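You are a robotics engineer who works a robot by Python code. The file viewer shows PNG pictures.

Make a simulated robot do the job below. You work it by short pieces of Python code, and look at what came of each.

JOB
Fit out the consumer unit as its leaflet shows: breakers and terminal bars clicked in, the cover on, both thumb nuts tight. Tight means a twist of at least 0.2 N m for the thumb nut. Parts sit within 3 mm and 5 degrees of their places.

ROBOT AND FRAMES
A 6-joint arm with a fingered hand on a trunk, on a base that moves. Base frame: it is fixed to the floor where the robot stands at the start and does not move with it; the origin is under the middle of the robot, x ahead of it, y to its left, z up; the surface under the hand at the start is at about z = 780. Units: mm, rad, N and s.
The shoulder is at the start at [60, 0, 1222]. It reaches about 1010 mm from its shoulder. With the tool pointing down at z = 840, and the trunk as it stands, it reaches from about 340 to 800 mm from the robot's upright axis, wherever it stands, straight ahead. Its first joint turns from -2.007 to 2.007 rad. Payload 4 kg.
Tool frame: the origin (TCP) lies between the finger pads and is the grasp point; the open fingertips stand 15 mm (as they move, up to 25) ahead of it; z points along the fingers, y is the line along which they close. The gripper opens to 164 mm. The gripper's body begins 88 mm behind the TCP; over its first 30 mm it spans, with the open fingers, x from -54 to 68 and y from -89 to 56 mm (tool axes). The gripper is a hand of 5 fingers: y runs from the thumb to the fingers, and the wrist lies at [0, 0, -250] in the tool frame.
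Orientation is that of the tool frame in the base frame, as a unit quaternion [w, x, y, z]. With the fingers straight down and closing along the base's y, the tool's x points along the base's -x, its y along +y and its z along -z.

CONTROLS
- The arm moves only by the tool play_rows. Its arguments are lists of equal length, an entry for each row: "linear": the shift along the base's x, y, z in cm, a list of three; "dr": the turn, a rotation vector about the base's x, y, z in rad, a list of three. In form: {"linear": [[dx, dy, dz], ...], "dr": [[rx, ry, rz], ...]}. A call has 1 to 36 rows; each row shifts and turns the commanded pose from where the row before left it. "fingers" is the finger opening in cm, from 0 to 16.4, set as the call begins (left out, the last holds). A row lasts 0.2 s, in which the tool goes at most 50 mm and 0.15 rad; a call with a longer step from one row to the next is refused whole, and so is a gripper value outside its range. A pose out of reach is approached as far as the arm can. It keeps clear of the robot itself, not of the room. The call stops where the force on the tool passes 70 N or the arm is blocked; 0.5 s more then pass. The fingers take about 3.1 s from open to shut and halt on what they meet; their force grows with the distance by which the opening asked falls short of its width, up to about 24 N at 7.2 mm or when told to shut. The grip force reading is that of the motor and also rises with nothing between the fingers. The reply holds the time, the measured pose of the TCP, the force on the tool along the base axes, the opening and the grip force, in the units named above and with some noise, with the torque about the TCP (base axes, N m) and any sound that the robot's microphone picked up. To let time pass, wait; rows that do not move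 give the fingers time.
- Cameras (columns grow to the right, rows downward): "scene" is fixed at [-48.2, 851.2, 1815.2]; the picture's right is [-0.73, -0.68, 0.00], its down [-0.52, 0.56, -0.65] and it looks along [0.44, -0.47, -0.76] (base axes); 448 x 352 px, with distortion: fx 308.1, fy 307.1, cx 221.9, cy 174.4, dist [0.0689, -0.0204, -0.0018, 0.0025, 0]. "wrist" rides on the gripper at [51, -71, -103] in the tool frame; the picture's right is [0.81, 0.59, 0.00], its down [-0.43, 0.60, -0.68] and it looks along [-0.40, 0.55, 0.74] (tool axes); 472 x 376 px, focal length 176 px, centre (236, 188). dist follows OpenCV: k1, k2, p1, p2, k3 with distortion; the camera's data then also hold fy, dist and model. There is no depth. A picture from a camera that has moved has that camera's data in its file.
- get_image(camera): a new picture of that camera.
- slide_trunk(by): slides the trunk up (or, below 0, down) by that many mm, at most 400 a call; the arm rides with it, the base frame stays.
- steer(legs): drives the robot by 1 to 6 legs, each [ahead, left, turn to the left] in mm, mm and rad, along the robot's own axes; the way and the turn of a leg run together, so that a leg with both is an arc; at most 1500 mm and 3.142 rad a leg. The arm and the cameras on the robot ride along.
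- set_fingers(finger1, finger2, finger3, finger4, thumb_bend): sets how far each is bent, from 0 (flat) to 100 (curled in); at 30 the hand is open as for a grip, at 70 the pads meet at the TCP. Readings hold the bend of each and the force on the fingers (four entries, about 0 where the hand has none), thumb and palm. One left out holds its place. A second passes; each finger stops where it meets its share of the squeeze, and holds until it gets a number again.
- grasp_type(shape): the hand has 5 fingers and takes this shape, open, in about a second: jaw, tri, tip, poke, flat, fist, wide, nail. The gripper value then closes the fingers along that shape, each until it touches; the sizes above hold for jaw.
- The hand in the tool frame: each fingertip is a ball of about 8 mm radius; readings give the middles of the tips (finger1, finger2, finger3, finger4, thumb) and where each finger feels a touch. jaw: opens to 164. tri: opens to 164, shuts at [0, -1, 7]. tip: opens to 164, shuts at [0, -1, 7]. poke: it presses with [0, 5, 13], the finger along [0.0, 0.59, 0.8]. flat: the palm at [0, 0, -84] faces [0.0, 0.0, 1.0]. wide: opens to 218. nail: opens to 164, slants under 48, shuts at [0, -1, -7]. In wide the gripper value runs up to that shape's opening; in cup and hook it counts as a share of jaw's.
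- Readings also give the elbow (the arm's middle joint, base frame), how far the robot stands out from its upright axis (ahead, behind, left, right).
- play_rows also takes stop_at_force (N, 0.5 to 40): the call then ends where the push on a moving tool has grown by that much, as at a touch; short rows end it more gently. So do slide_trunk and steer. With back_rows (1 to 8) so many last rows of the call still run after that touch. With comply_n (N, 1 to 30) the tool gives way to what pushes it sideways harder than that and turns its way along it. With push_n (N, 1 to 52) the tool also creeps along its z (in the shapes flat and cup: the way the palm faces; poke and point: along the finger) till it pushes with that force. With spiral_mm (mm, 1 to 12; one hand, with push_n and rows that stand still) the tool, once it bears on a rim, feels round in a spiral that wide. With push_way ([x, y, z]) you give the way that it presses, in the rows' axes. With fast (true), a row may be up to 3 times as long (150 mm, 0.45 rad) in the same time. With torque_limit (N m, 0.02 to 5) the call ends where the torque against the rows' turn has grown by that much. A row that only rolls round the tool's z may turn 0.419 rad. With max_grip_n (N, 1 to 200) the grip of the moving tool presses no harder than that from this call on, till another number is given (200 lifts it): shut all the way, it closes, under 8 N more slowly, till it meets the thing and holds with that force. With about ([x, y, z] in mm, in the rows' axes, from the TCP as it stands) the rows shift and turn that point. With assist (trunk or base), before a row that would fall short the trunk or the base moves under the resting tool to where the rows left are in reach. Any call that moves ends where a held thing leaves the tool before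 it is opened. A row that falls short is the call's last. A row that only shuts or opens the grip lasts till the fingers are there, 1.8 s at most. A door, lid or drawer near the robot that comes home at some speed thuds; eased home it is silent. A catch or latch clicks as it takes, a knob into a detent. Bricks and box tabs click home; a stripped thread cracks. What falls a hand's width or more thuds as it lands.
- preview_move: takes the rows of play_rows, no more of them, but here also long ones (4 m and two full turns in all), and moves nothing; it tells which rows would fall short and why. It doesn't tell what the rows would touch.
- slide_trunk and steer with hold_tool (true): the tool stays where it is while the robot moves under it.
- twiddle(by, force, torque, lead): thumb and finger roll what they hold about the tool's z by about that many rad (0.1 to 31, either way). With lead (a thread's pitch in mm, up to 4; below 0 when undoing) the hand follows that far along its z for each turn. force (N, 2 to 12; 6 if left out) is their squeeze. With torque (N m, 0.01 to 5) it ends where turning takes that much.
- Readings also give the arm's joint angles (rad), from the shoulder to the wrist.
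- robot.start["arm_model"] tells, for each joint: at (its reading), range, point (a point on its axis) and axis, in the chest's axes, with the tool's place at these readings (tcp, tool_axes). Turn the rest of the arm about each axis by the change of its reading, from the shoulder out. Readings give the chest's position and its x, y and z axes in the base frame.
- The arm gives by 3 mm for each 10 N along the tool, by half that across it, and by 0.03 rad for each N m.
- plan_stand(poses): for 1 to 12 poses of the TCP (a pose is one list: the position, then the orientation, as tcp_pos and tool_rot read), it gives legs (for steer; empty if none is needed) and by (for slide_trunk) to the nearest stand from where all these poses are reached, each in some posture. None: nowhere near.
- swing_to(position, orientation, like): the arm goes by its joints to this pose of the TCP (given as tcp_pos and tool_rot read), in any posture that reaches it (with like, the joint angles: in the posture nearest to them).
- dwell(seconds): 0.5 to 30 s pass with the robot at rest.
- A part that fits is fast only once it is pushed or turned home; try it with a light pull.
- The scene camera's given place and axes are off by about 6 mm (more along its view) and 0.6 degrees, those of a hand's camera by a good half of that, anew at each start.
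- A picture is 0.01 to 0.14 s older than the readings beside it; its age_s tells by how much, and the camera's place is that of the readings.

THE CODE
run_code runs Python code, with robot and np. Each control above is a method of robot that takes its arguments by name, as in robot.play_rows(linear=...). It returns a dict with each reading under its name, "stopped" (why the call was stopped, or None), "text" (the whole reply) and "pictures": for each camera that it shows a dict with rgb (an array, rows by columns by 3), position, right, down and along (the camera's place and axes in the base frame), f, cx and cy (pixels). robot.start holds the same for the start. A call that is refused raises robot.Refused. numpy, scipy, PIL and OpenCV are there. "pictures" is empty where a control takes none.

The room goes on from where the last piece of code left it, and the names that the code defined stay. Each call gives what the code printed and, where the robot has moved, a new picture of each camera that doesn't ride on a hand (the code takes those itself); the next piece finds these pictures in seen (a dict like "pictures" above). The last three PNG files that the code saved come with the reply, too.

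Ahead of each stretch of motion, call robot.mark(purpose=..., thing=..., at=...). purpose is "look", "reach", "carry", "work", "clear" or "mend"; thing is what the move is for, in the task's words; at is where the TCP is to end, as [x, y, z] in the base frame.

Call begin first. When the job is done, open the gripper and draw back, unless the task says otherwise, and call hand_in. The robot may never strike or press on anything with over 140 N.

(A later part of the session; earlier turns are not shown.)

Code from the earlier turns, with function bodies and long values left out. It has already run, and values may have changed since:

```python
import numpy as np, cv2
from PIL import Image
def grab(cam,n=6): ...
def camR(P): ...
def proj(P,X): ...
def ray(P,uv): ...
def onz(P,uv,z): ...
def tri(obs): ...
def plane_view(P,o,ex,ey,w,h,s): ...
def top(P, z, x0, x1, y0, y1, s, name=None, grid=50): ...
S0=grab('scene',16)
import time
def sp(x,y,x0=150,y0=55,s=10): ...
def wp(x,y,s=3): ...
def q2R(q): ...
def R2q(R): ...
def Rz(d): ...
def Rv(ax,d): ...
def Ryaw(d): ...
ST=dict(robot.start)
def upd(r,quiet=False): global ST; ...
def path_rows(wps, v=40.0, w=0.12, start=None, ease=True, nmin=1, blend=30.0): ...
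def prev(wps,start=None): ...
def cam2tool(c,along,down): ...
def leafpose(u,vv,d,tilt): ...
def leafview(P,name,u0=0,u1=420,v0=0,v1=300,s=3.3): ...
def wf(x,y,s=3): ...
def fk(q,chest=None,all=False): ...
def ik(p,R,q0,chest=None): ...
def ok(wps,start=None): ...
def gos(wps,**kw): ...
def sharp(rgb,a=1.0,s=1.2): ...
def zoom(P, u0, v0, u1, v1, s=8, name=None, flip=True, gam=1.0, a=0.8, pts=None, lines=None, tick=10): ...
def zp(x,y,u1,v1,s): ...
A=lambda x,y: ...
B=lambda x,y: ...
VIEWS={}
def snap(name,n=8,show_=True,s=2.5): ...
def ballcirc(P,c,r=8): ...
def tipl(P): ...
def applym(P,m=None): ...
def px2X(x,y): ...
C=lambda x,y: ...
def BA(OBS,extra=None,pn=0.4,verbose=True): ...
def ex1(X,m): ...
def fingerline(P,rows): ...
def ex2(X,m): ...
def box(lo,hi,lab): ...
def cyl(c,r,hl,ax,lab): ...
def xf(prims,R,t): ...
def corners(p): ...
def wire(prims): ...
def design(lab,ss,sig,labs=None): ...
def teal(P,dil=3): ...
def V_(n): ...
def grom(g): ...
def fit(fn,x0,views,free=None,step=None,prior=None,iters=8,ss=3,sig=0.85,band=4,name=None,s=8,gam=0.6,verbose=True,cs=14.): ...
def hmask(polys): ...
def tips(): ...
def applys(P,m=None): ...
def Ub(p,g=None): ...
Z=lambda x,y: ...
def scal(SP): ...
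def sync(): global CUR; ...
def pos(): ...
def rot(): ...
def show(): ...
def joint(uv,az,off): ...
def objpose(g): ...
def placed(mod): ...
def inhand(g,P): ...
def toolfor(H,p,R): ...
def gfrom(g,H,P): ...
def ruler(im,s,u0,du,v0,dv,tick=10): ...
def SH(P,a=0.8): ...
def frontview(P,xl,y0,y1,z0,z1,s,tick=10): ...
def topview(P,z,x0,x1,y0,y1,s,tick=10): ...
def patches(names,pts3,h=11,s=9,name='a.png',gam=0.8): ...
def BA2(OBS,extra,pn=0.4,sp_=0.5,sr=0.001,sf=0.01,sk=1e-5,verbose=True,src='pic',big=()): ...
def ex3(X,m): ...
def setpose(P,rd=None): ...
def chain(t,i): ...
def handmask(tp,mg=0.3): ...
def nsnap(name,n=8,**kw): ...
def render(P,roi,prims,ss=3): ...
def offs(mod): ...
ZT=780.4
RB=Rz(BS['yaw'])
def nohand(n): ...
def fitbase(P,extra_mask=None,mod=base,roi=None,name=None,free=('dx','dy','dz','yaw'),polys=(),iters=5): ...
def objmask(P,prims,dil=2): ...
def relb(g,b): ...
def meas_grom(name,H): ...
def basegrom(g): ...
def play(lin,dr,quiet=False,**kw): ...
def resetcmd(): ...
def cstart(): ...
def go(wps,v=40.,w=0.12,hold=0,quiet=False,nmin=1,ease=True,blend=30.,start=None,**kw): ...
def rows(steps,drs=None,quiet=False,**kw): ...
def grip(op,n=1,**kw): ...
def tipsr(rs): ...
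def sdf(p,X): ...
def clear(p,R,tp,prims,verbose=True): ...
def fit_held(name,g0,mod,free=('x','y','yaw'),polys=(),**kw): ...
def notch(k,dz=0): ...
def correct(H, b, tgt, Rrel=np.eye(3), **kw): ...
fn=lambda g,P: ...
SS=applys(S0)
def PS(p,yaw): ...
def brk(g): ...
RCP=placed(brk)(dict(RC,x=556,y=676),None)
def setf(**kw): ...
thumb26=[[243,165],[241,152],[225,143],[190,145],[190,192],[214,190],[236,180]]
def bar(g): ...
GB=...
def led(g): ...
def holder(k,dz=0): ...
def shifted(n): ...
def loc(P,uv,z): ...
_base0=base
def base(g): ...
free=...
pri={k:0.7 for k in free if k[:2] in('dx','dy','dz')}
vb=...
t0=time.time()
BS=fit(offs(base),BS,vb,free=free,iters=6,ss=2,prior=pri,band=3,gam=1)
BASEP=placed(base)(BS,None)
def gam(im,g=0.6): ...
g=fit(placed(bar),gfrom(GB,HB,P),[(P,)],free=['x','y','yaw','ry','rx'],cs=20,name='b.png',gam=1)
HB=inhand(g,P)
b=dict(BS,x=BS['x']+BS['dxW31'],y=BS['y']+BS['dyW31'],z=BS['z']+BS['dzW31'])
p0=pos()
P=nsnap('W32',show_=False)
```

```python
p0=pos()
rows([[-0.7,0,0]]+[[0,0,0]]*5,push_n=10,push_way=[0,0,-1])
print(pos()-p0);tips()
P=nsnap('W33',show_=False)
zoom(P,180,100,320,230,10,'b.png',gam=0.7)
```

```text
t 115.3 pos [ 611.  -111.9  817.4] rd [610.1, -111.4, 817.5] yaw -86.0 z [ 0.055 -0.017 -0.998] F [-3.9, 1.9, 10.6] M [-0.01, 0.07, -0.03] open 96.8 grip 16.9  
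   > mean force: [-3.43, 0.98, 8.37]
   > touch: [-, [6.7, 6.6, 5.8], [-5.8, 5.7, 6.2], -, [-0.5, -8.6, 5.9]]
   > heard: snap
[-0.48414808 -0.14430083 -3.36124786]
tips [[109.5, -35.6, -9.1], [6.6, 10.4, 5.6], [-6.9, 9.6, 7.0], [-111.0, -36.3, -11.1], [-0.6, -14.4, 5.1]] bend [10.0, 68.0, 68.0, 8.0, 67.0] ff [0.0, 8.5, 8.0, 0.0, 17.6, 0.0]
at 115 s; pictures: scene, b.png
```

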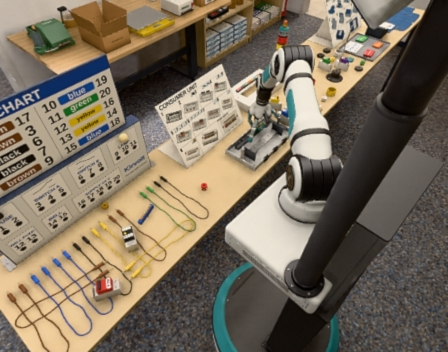

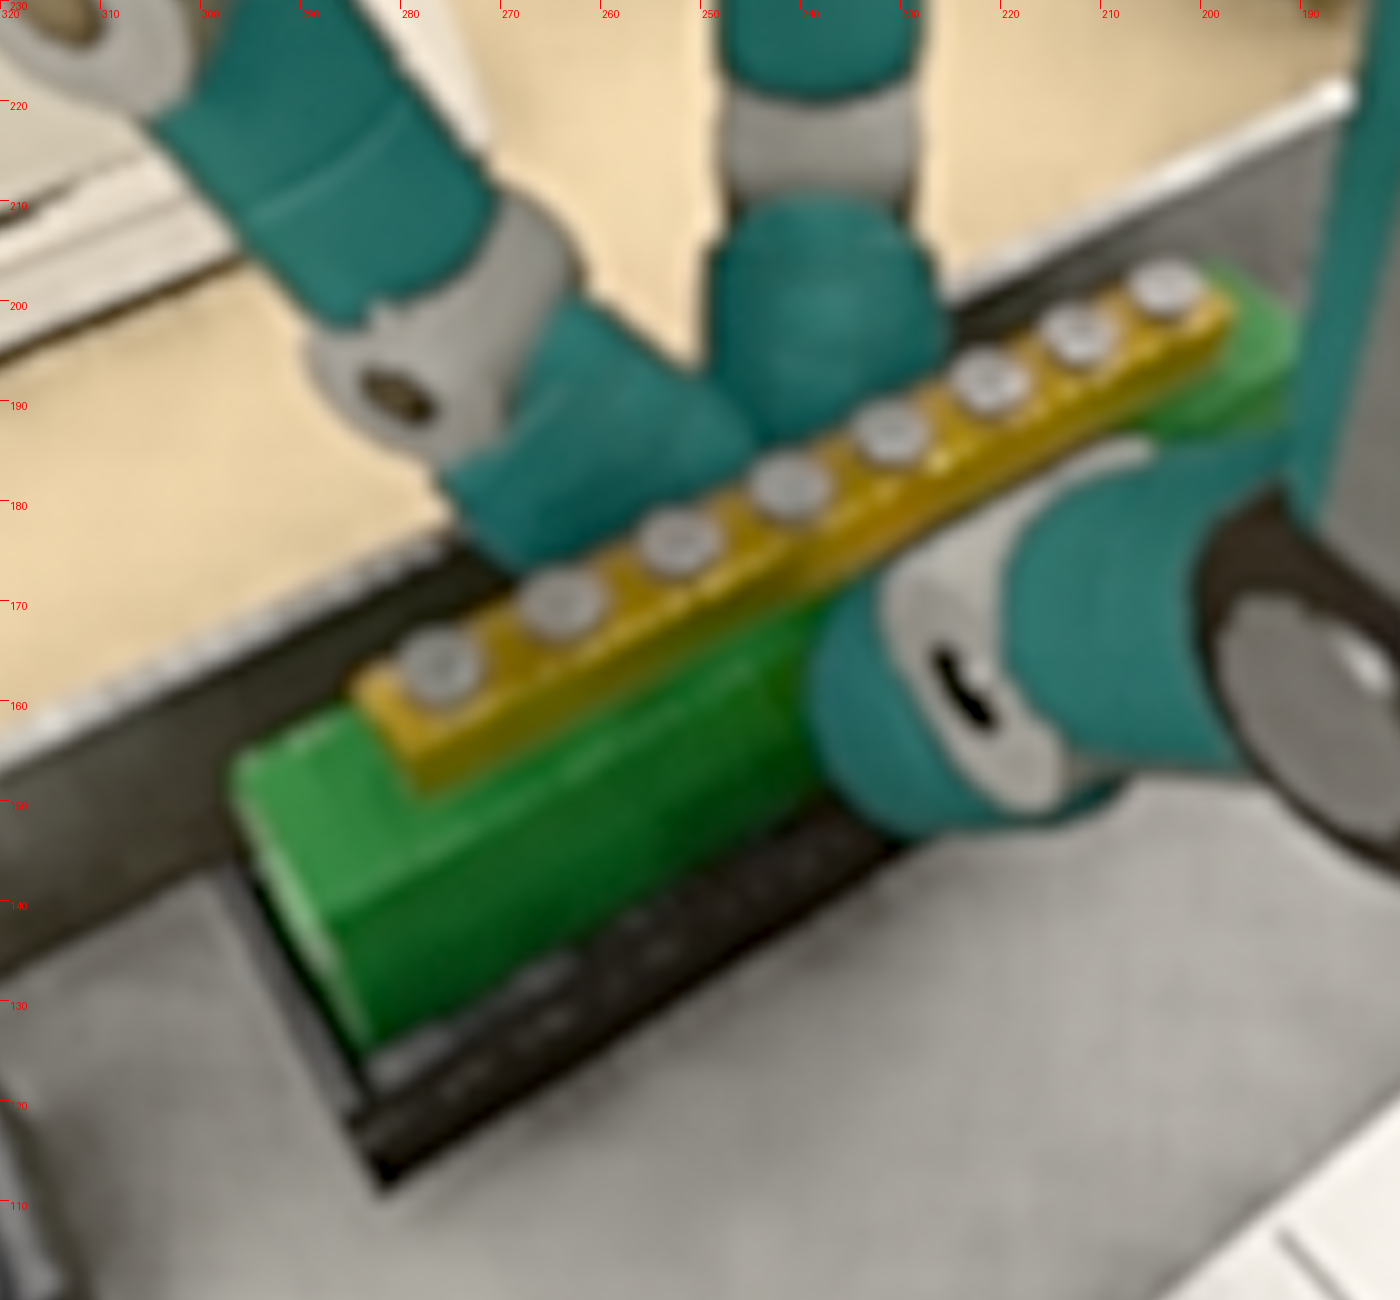

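```python
p0=pos()
rows([[0,0,1.2]]*5+[[0,0,0]]*3)
print(pos()-p0)
P=nsnap('W34',show_=False)
g=fit(placed(bar),gfrom(GB,HB,P),[(P,)],free=['x','y','z','yaw'],cs=20)
b=fitbase(P,objmask(P,placed(bar)(g,None)[:2],3),roi=(0,0,410,236),iters=4);relb(g,b)
zoom(P,180,100,320,230,10,'b.png',gam=0.7)
```

```text
t 117.0 pos [ 610.3 -112.8  819.4] rd [610.0, -112.5, 819.4] yaw -86.1 z [ 0.054 -0.014 -0.998] F [-1.4, 0.3, -0.9] M [0.02, 0.07, -0.02] open 96.8 grip 14.9  
   > mean force: [-1.34, 0.06, -0.95]
   > touch: [-, [5.3, 6.1, 7.0], [-5.8, 6.0, 6.3], -, [0.4, -9.0, 5.6]]
[-0.65808211 -0.90081233  1.98819424]
x=607.60(0.11) y=-112.54(0.07) z=796.10(0.12) yaw=3.12(0.10) rms 6.1
dx=0.65(0.01) dy=0.26(0.02) dz=0.07(0.02) yaw=3.39(0.01) rms 8.3
in base frame [ 58.71 -58.89  15.8 ] rx ry yaw [ 0.46  0.21 -0.27]
at 117 s; pictures: scene, b.png
```

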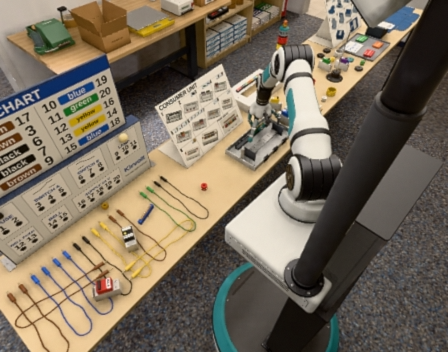

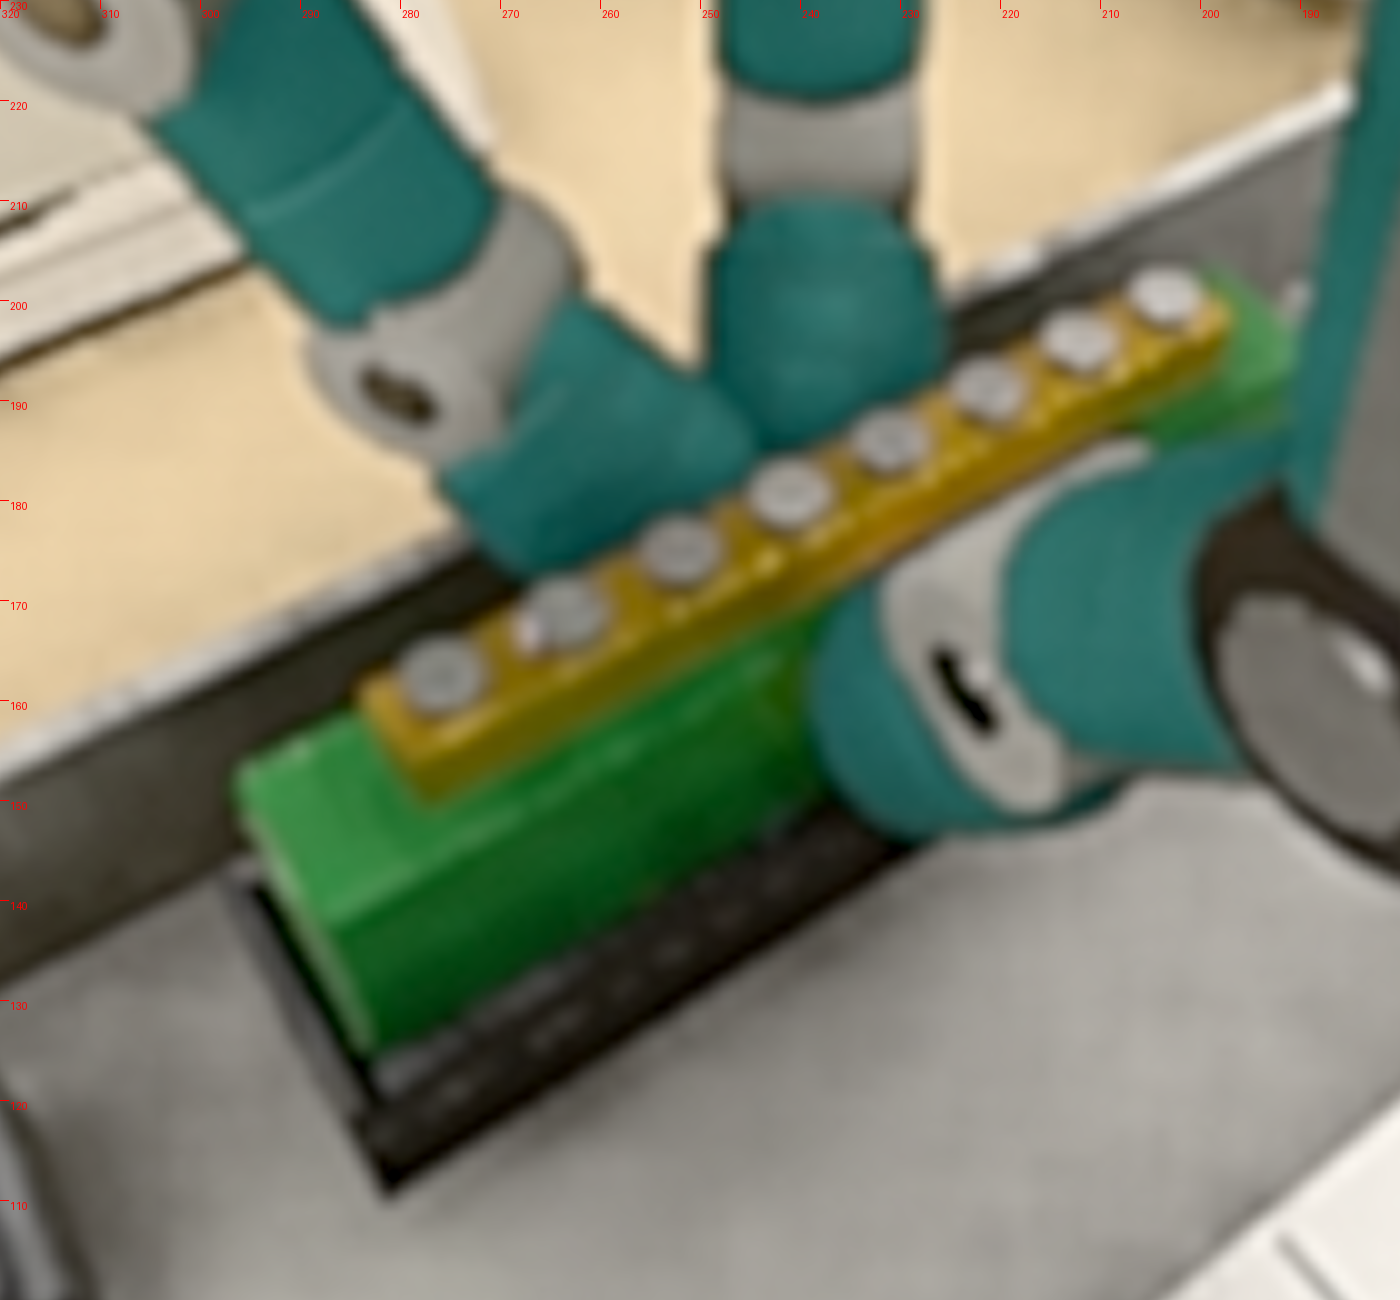

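```python
p0=pos()
rows([[0,0,1.0]]*2+[[0,0,0]]*3)
print(pos()-p0)
```

```text
t 118.1 pos [ 610.4 -111.3  818.5] rd [610.3, -111.0, 819.5] yaw -86.1 z [ 0.054 -0.013 -0.998] F [-1.1, 0.2, -6.8] M [0.01, 0.04, -0.02] open 96.8 grip 13.2  
   > mean force: [-0.8, 0.62, -6.25]
   > touch: [-, [6.9, 6.4, 5.5], [-6.2, 6.6, 6.3], -, [-0.5, -9.0, 7.5]]
[ 0.04666184  1.47592128 -0.83973807]
at 118 s; pictures: scene
```

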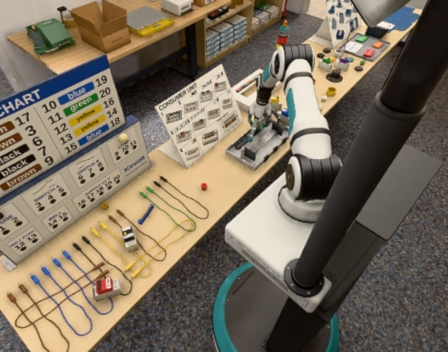

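```python
BB=fit(placed(bar),dict(GB,x=610,y=568,yaw=20,rx=0,ry=0),[(SS,),(V_('W22'),)],free=['x','y','yaw'],cs=25,name='a.png',gam=1,iters=10)
Rg=Ryaw(-90+BB['yaw']);pg=np.array([BB['x'],BB['y'],ZT+18.5+8])+Rg[:,1]*0
clear(pg,Rg,tipsr([65,24,24,118,24]),RCP)
p,R=sync()
robot.mark(purpose='clear',thing='green terminal bar',at=(p+[0,0,85]).tolist())
grip(2.3);tips()
go([(p+[0,0,35],None)],v=25,quiet=True)
robot.mark(purpose='reach',thing='blue terminal bar',at=pg.tolist())
gos([(p+[-5,25,90],None),([590,150,905],Rg),(pg+[0,-40,90],Rg),(pg+[0,0,65],Rg)],v=45,blend=50,fingers=3.2)
setf(finger1=42)
P=nsnap('W35',s=2.5)
g=fit(placed(bar),BB,[(P,)],free=['x','y','yaw'],cs=25,name='b.png',gam=1)
```

```text
x=609.79(0.09) y=568.67(0.10) yaw=18.86(0.16) rms 9.1
f1 14.7(lab1 link0) | f2 53.1(lab1 link1) | f3 85.5(lab1 link0) | f4 137.0(lab1 link2) | th 73.5(lab1 link0)
t 119.6 pos [ 610.7 -111.7  821.1] rd [610.6, -111.2, 821.7] yaw -86.2 z [ 0.056 -0.014 -0.998] F [-0.7, -0.3, 0.2] M [0.0, -0.01, -0.01] open 23.3 grip 0.1  
   > mean force: [-0.33, 0.17, -1.78]
tips [[110.9, -35.6, -9.8], [11.0, 16.9, 6.6], [-11.5, 15.8, 6.9], [-113.4, -37.4, -11.6], [-0.3, -19.1, 6.3]] bend [7.0, 64.0, 64.0, 0.0, 64.0] ff [0.0, 0.0, 0.0, 0.0, 0.0, 0.0]
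t 125.8 pos [609.9 568.9 870.9] rd [609.3, 569.3, 871.0] yaw -71.1 z [ 0.002  0.001 -1.   ] F [-0.5, -0.5, 0.0] M [-0.03, 0.0, -0.01] open 32.2 grip 0.1  
t 127.0 pos [610. 569. 871.] rd [609.3, 569.4, 871.1] yaw -71.1 z [ 0.002  0.001 -1.   ] F [0.3, -0.3, 0.2] M [0.0, 0.02, 0.03] open 77.6 grip 0.1  
   > mean force: [-0.08, -0.06, -0.05]
tips [[92.4, -29.5, 3.9], [14.3, 19.4, 5.7], [-13.9, 19.8, 6.9], [-113.4, -37.4, -11.6], [-0.1, -24.1, 6.8]] bend [24.0, 62.0, 62.0, 0.0, 62.0] ff [0.0, 0.0, 0.1, 0.0, 0.1, 0.0]
x=607.72(0.06) y=570.92(0.07) yaw=19.78(0.10) rms 7.0
at 127 s; pictures: scene, a.png, w.png, b.png
```

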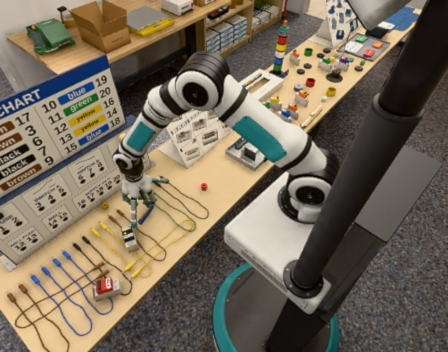

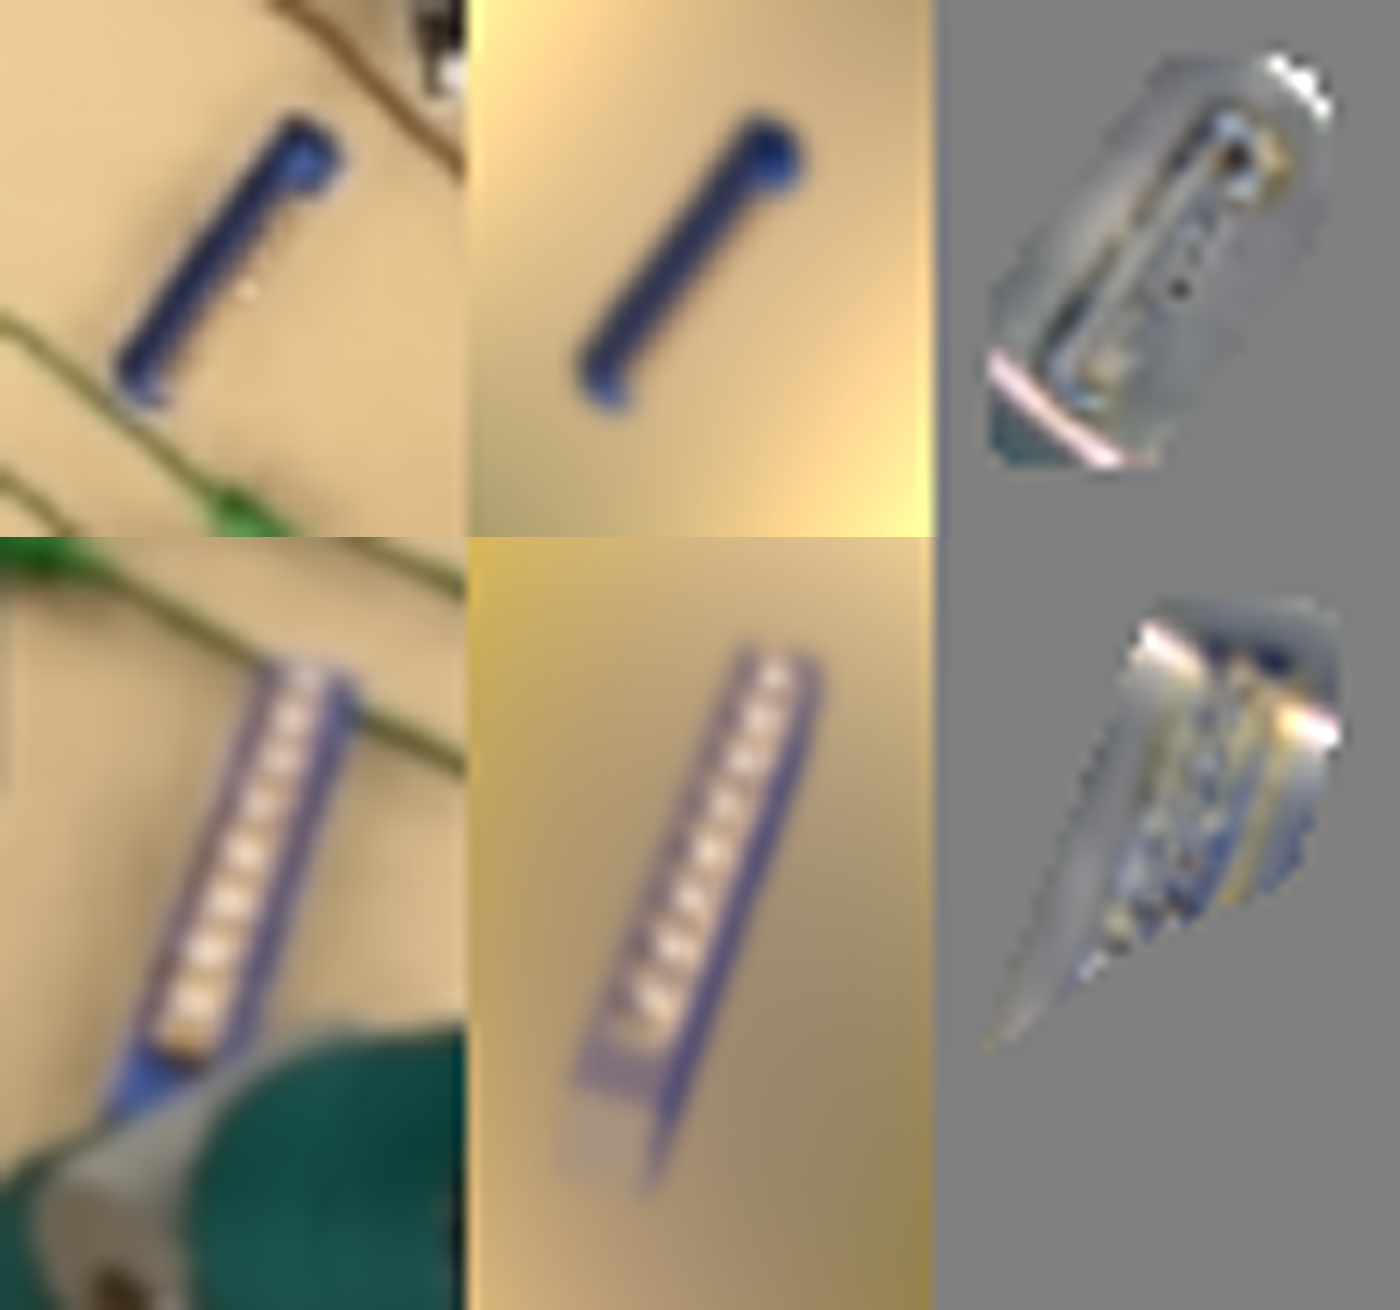

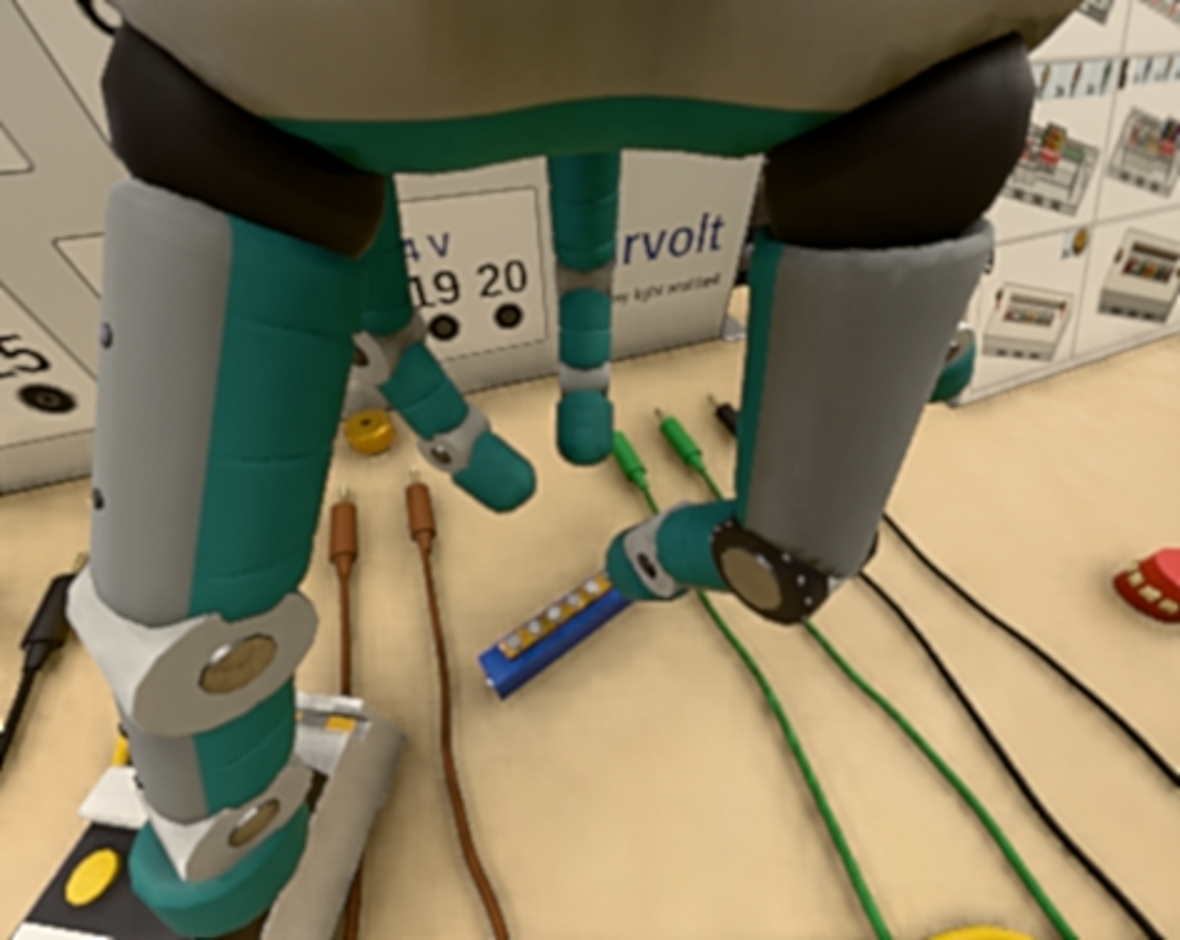

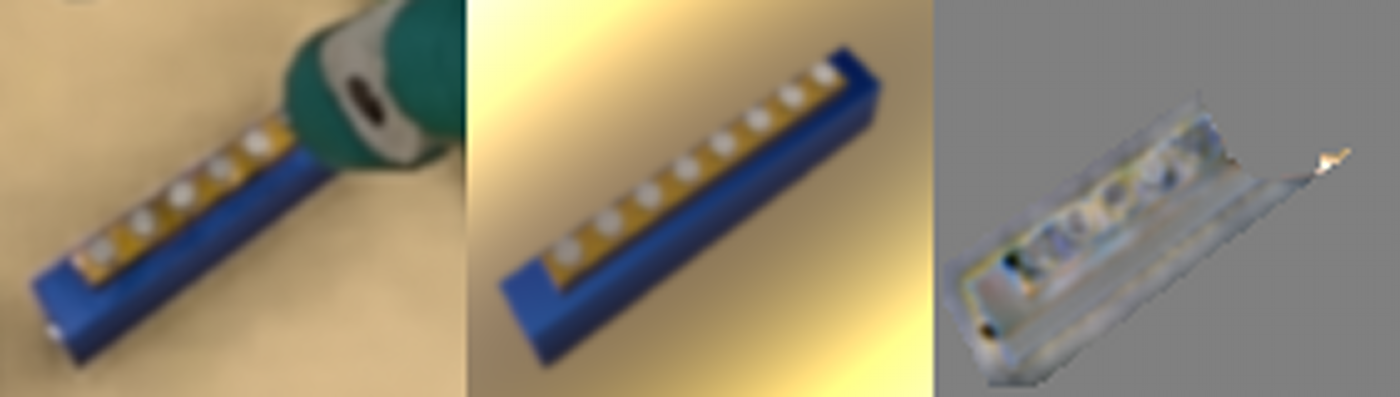

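```python
BB.update({k:g[k] for k in('x','y','yaw')})
Rg=Ryaw(-90+BB['yaw']);pg=np.array([BB['x'],BB['y'],806.3])+Rg[:,1]*0.5
clear(pg,Rg,tipsr([65,24,24,118,24]),RCP)
go([(pg,Rg)],v=10,stop_at_force=5);tips()
P=nsnap('W36',show_=False)
g=fit(placed(bar),BB,[(P,)],free=['x','y','yaw'],cs=25);print(inhand(g,P)[0])
if np.abs(inhand(g,P)[0][:2]-[0,-0.5]).max()<3.5:
    setf(finger2=76,finger3=76,thumb_bend=74)
    P=nsnap('W37',show_=False)
    g=fit(placed(bar),g,[(P,None,[thumb26])],free=['x','y','yaw','ry'],cs=25,name='b.png',gam=1);HB=inhand(g,P);print(HB[0])
```

```text
f1 14.2(lab1 link0) | f2 49.6(lab1 link1) | f3 82.4(lab1 link0) | f4 134.6(lab1 link2) | th 71.4(lab1 link0)
t 130.1 pos [608.9 571.2 805.9] rd [608.9, 571.8, 806.9] yaw -70.3 z [-0.001 -0.003 -1.   ] F [-0.9, -0.3, 0.4] M [0.01, 0.02, 0.01] open 74.3 grip 0.0  
tips [[88.7, -28.8, 6.1], [14.3, 19.4, 5.7], [-13.9, 19.8, 6.9], [-113.4, -37.4, -11.6], [-0.1, -24.1, 6.8]] bend [26.0, 62.0, 62.0, 0.0, 62.0] ff [0.0, 0.0, 0.1, 0.1, 0.1, 0.1]
x=607.96(0.05) y=569.96(0.04) yaw=19.53(0.08) rms 8.6
[-0.7867428  -1.20646282 25.54815668]
t 131.4 pos [607.9 571.5 807.1] rd [607.8, 571.4, 807.3] yaw -70.2 z [ 0.001 -0.002 -1.   ] F [-0.5, -1.0, 2.5] M [-0.04, 0.01, 0.02] open 76.5 grip 6.9  
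   > mean force: [-0.23, 0.1, 0.45]
   > touch: [-, [10.1, 7.4, 7.7], [-9.3, 8.1, 6.7], -, [-0.6, -6.4, 7.9]]
tips [[88.7, -28.8, 6.1], [9.8, 15.2, 7.8], [-9.8, 14.9, 7.2], [-113.4, -37.4, -11.6], [1.0, -10.8, 7.2]] bend [26.0, 65.0, 65.0, 0.0, 70.0] ff [0.0, 2.9, 3.4, 0.0, 7.4, 0.1]
x=608.20(0.12) y=570.81(0.06) yaw=19.71(0.16) ry=0.07(0.25) rms 7.7
[-0.75218906  0.07314933 26.65644638]
at 131 s; pictures: scene, b.png
```

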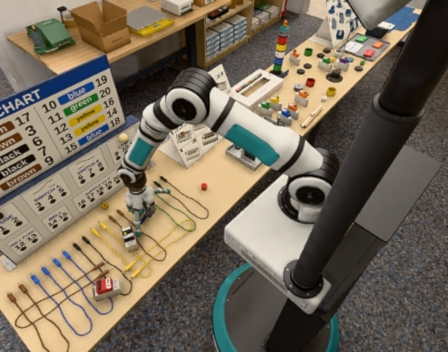

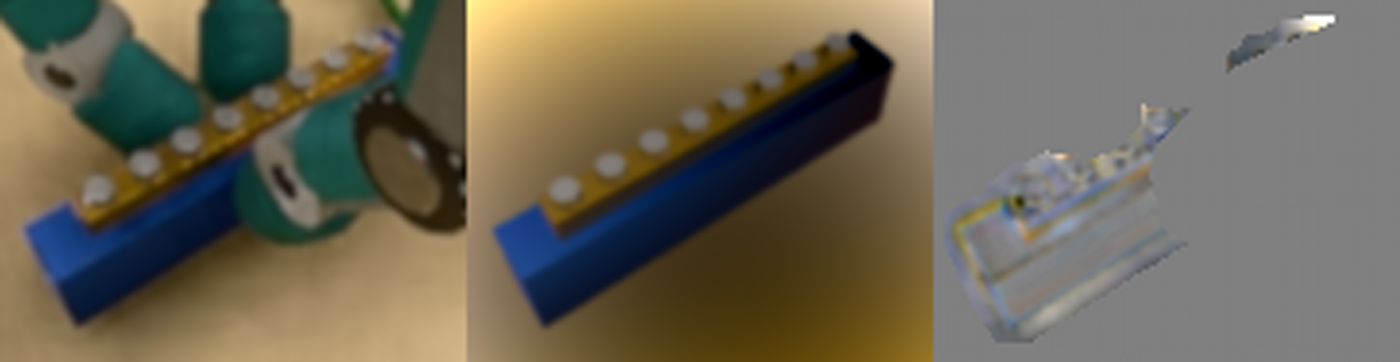

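```python
setf(finger2=85,finger3=85,thumb_bend=85)
P=nsnap('W38',show_=True)
g=fit(placed(bar),g,[(P,None,[thumb26])],free=['x','y','yaw','ry'],cs=25);HB=inhand(g,P);print(HB[0])
S3=grab('scene',8)
Image.fromarray(np.hstack([np.array(zoom(p_,110,205,155,260,14,flip=False)) for p_ in(S0,S3)])).save('a.png')
```

```text
t 132.2 pos [608.  571.6 807.2] rd [608.0, 571.5, 807.4] yaw -70.2 z [ 0.002 -0.002 -1.   ] F [-0.4, 0.5, 2.1] M [-0.02, -0.01, -0.05] open 76.7 grip 13.3  
   > mean force: [-0.59, -0.4, 2.89]
   > touch: [-, [7.8, 9.8, 7.5], [-8.7, 10.0, 7.8], -, [0.3, -4.6, 7.8]]
tips [[88.7, -28.8, 6.1], [9.1, 15.8, 8.4], [-9.4, 16.2, 7.5], [-113.4, -37.4, -11.6], [0.3, -9.3, 6.8]] bend [26.0, 65.0, 64.0, 0.0, 70.0] ff [0.0, 6.5, 6.3, 0.1, 13.6, 0.1]
x=609.45(0.12) y=571.20(0.06) yaw=19.56(0.17) ry=4.08(0.30) rms 6.6
[-0.7788797   1.16388326 26.79241576]
at 132 s; pictures: scene, w.png, a.png
```

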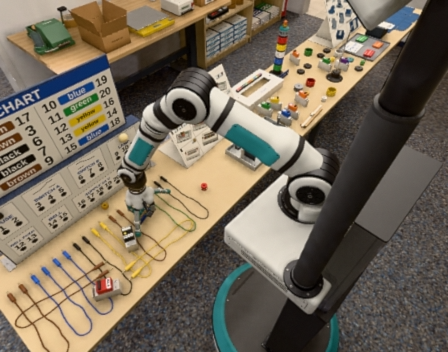

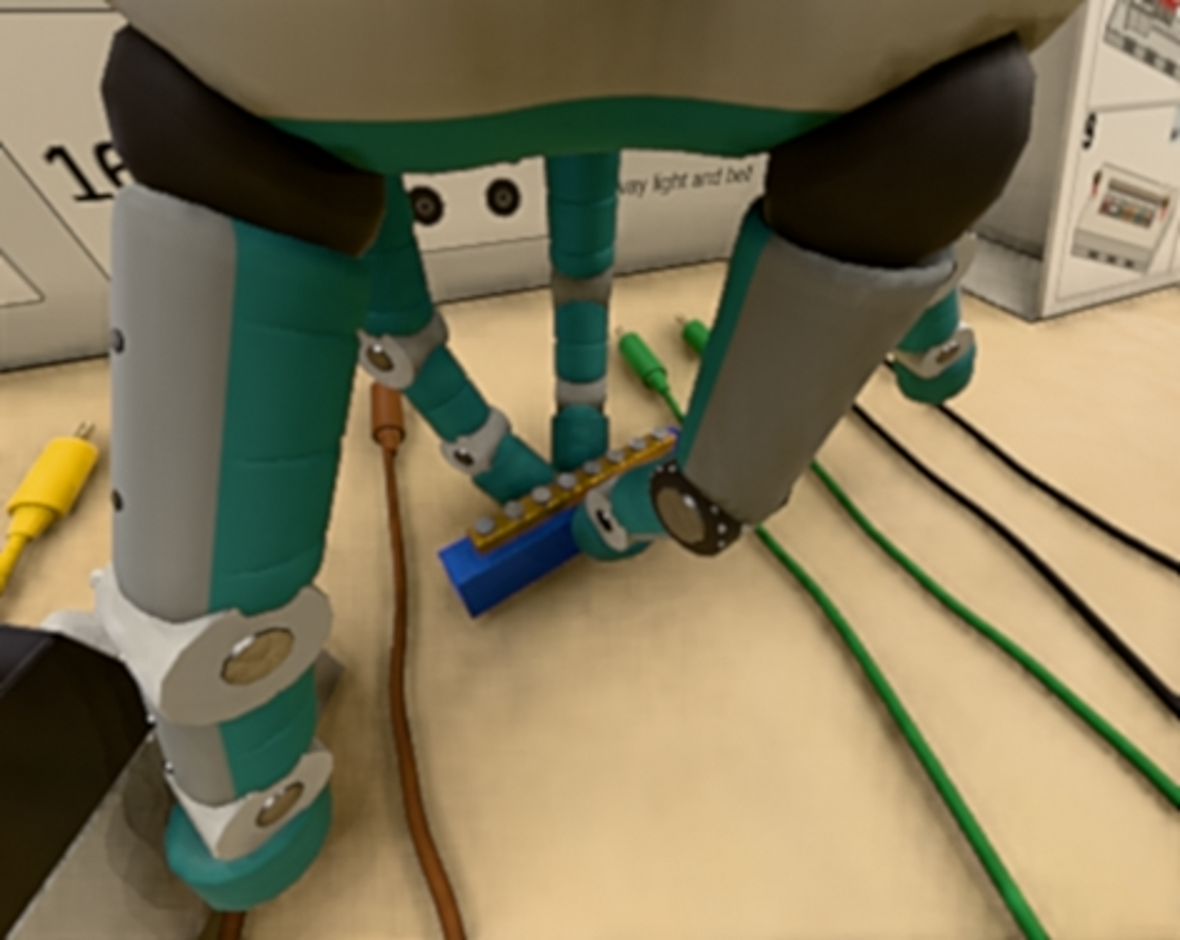

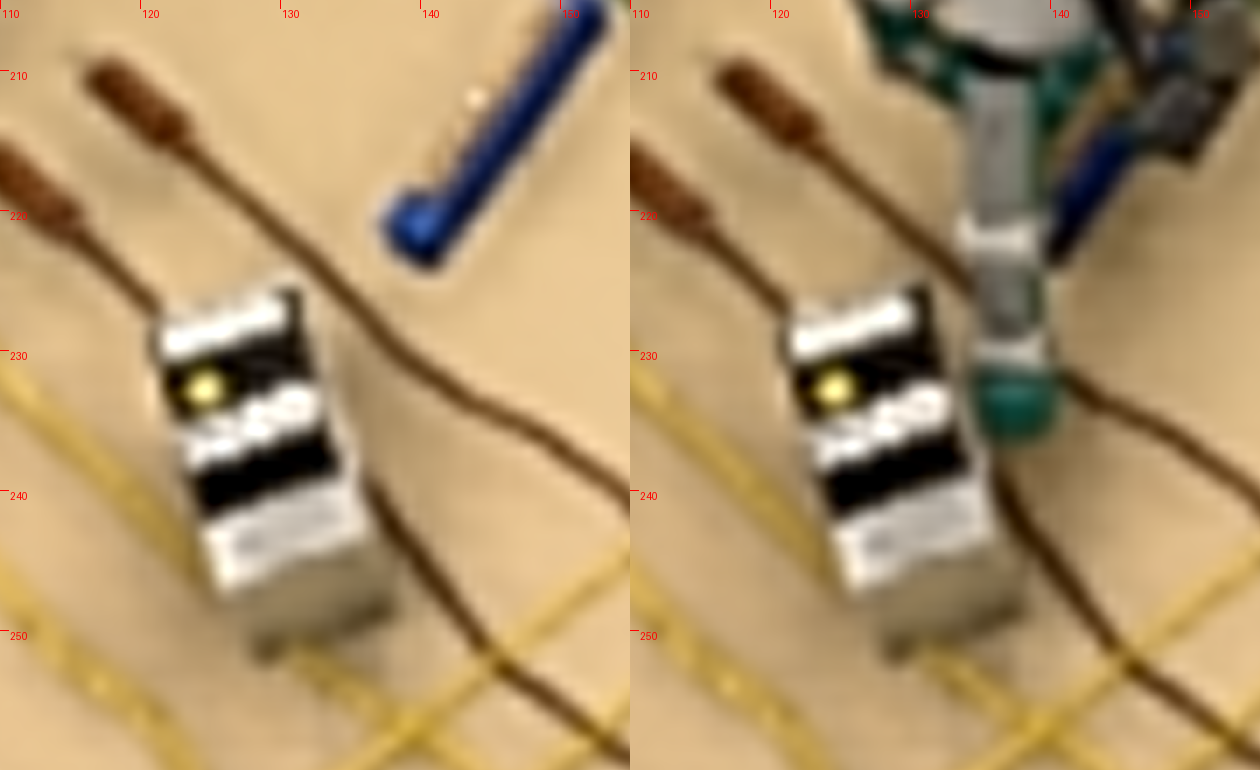

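```python
def holder(k,dz=0): return Ub([60.3,k*58+0.3,12.5+dz])+np.array([0.9,-0.2,0])
pt,Rt_=toolfor(HB,holder(1,0),RB)
clear(pt,Rt_,np.array(ST['fingertips']),BASEP)
pt,Rt_=toolfor(HB,holder(1,11),RB)
robot.mark(purpose='carry',thing='blue terminal bar',at=(pt-[0,0,11]).tolist())
p0=pos()
gos([(p0+[1,-4,100],None),(pt+[0,5,75],Rt_),(pt,Rt_)],v=40,blend=40,hold=1);tips()
P=nsnap('W39',s=3)
g=fit(placed(bar),gfrom(GB,HB,P),[(P,None,[thumb26])],free=['x','y','yaw','ry','rx'],cs=20,name='b.png',gam=1);HB=inhand(g,P)
b=fitbase(P,objmask(P,placed(bar)(g,None)[:2],3)|hmask([thumb26]),roi=(0,0,410,236),iters=5);relb(g,b)
zoom(P,180,90,320,230,9,'a.png',gam=0.7,lines=wire([q for q in placed(base)(b,None) if q['lab'] in(17,19,21,23,25,2)]+placed(bar)(g,None)[:2]))
```

```text
f1 1.2(lab3 link0) | f2 0.2(lab2 link0) | f3 0.5(lab2 link0) | f4 26.1(lab9 link0) | th 8.6(lab19 link0)
t 137.4 pos [599.2   5.7 832.1] rd [599.9, 6.0, 833.0] yaw -86.1 z [ 0.073  0.008 -0.997] F [-1.1, 0.2, -1.3] M [0.02, -0.02, 0.01] open 76.7 grip 12.3  
   > touch: [-, [9.4, 9.4, 7.4], [-8.7, 10.4, 8.3], -, [0.6, -3.3, 8.2]]
tips [[88.7, -28.8, 6.1], [9.1, 15.8, 8.4], [-9.4, 16.2, 7.5], [-113.4, -37.4, -11.6], [0.3, -9.3, 6.8]] bend [26.0, 65.0, 64.0, 0.0, 70.0] ff [0.0, 6.1, 5.9, 0.0, 12.0, 0.1]
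x=601.89(0.15) y=6.51(0.11) yaw=5.34(0.27) ry=-0.03(0.33) rx=3.56(0.29) rms 7.5
dx=0.43(0.02) dy=0.08(0.02) dz=-0.75(0.04) yaw=3.23(0.01) rms 8.9
in base frame [60.1  60.63 25.94] rx ry yaw [ 3.56 -0.03  2.11]
at 137 s; pictures: scene, w.png, b.png, a.png
```

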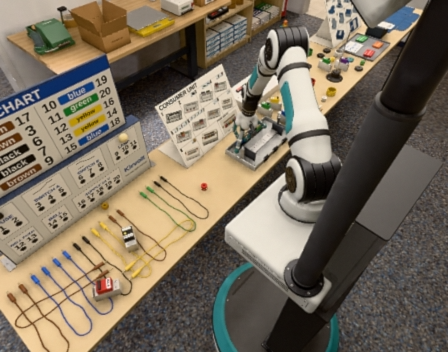

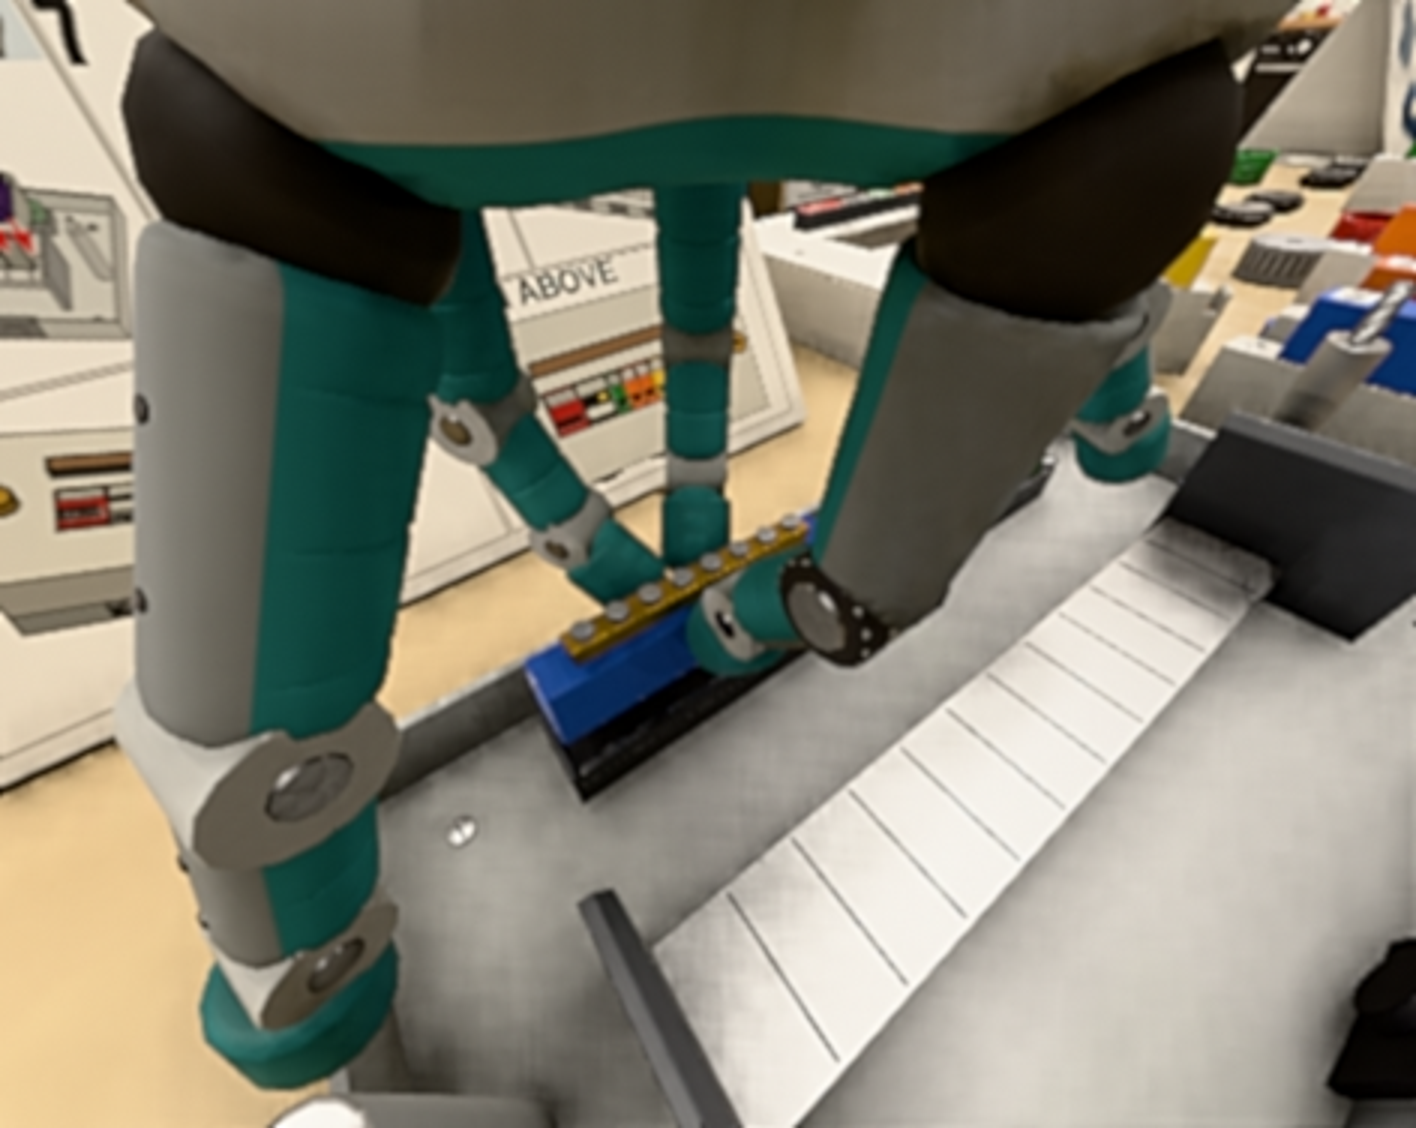

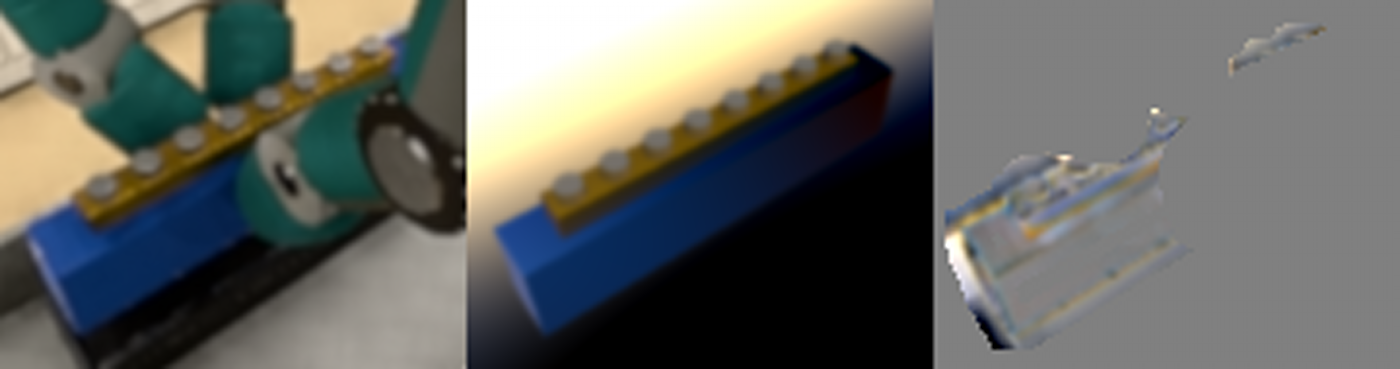

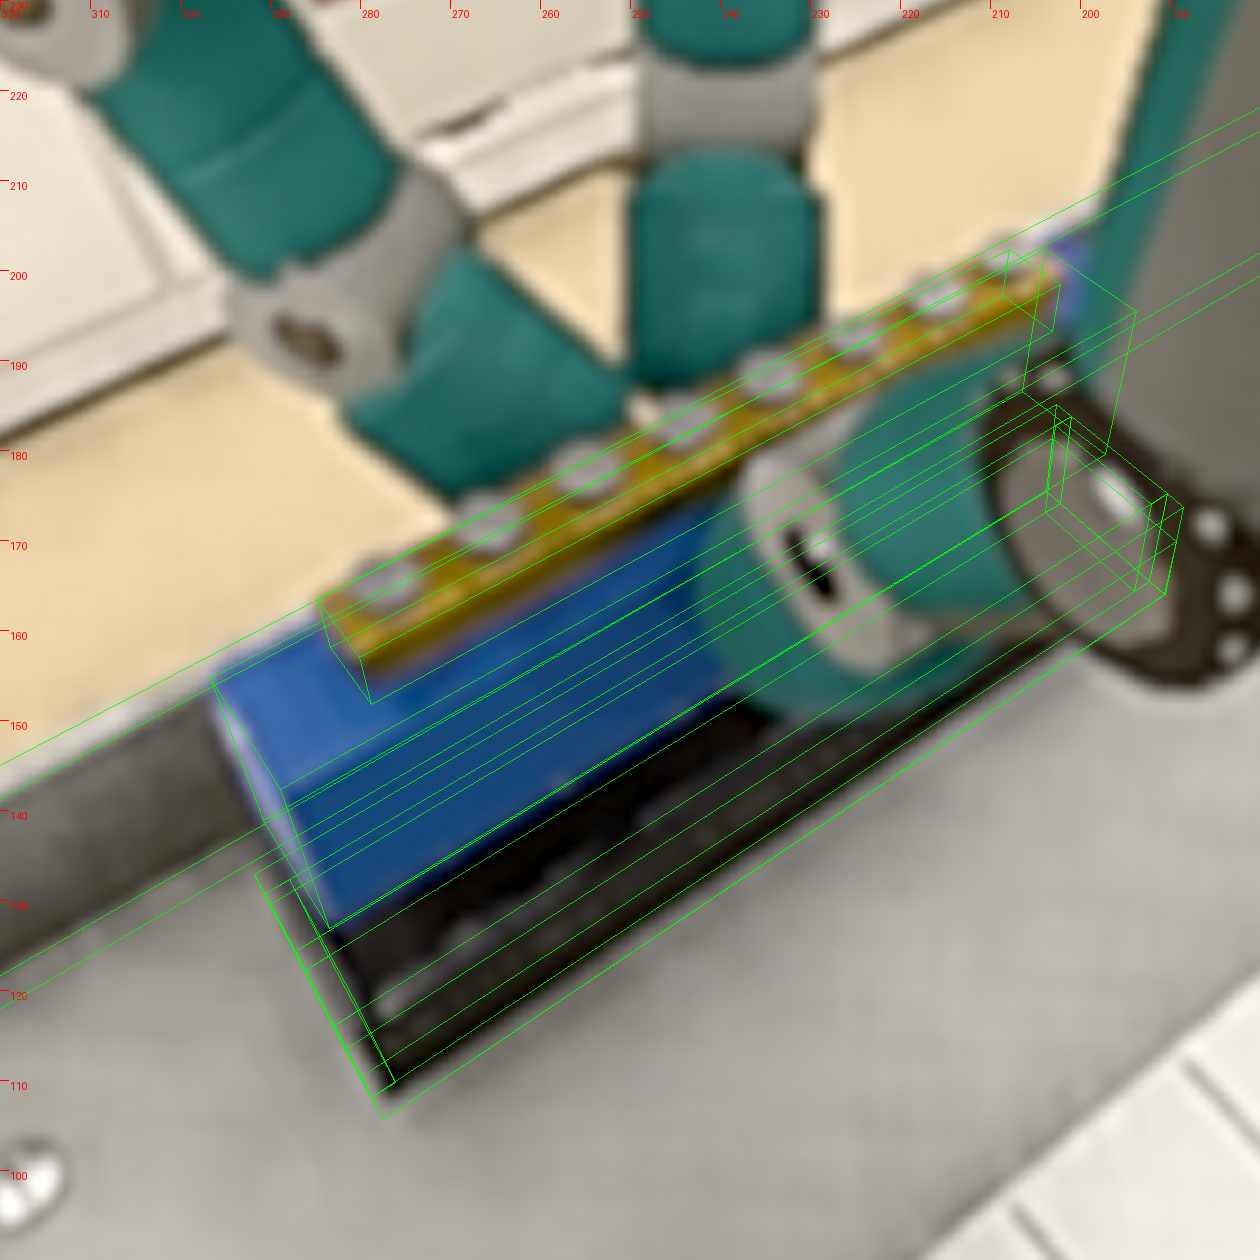

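```python
def multi(mod):
    def fn(g,P):
        n=P.get('name','');h=dict(g)
        for k in('x','y','z','yaw','rx','ry'): h[k]=g.get(k+n,g[k])
        return placed(mod)(h,P)
    return fn
g0=dict(GB,rx=0,ry=0,z=ZT,xW29=593.06,yW29=316.48,yawW29=10.72,xW36=607.96,yW36=569.96,yawW36=19.53,xW14=592.94,yW14=317.07,yawW14=11.06,xW35=607.72,yW35=570.92,yawW35=19.78)
vs=['W29','W36','W14','W35']
g1=fit(multi(bar),g0,[(V_(n),) for n in vs],free=['w','L','h','w2','L2','h2','sp','hs']+[k+n for n in vs for k in('x','y','yaw')],cs=20,iters=6)
GB.update({k:g1[k] for k in['w','L','h','w2','L2','h2','sp','hs']})
P38=V_('W38');g38=fit(placed(bar),dict(GB,x=609.4,y=571.2,yaw=19.6,ry=3,rx=0,z=ZT),[(P38,None,[thumb26])],free=['x','y','yaw','ry'],cs=25);HB=inhand(g38,P38)
g=fit(placed(bar),gfrom(GB,HB,P),[(P,None,[thumb26])],free=['x','y','yaw','ry','rx'],prior={'rx':0.15,'ry':0.5},cs=20,name='b.png',gam=1);HB=inhand(g,P);relb(g,b)
Image.fromarray(np.hstack([np.array(zoom(p_,195,120,305,210,6.4)) for p_ in(P38,P)])).save('a.png')
```

```text
w=12.86(0.07) L=89.14(0.10) h=19.05(0.08) w2=6.81(0.08) L2=71.89(0.18) h2=24.87(0.08) sp=9.03(0.02) hs=2.71(0.08) xW29=593.30(0.06) yW29=316.38(0.04) yawW29=10.77(0.07) xW36=608.25(0.07) yW36=569.79(0.05) yawW36=19.64(0.08) xW14=593.11(0.06) yW14=317.13(0.05) yawW14=10.95(0.09) xW35=608.05(0.07) yW35=570.71(0.07) yawW35=20.08(0.10) rms 7.3
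x=609.83(0.12) y=570.87(0.07) yaw=19.67(0.15) ry=3.78(0.30) rms 6.5
x=602.00(0.13) y=5.17(0.06) yaw=2.98(0.18) ry=0.36(0.28) rx=0.64(0.13) rms 7.5
in base frame [60.14 59.28 25.96] rx ry yaw [ 0.64  0.36 -0.25]
at 137 s; pictures: b.png, a.png
```

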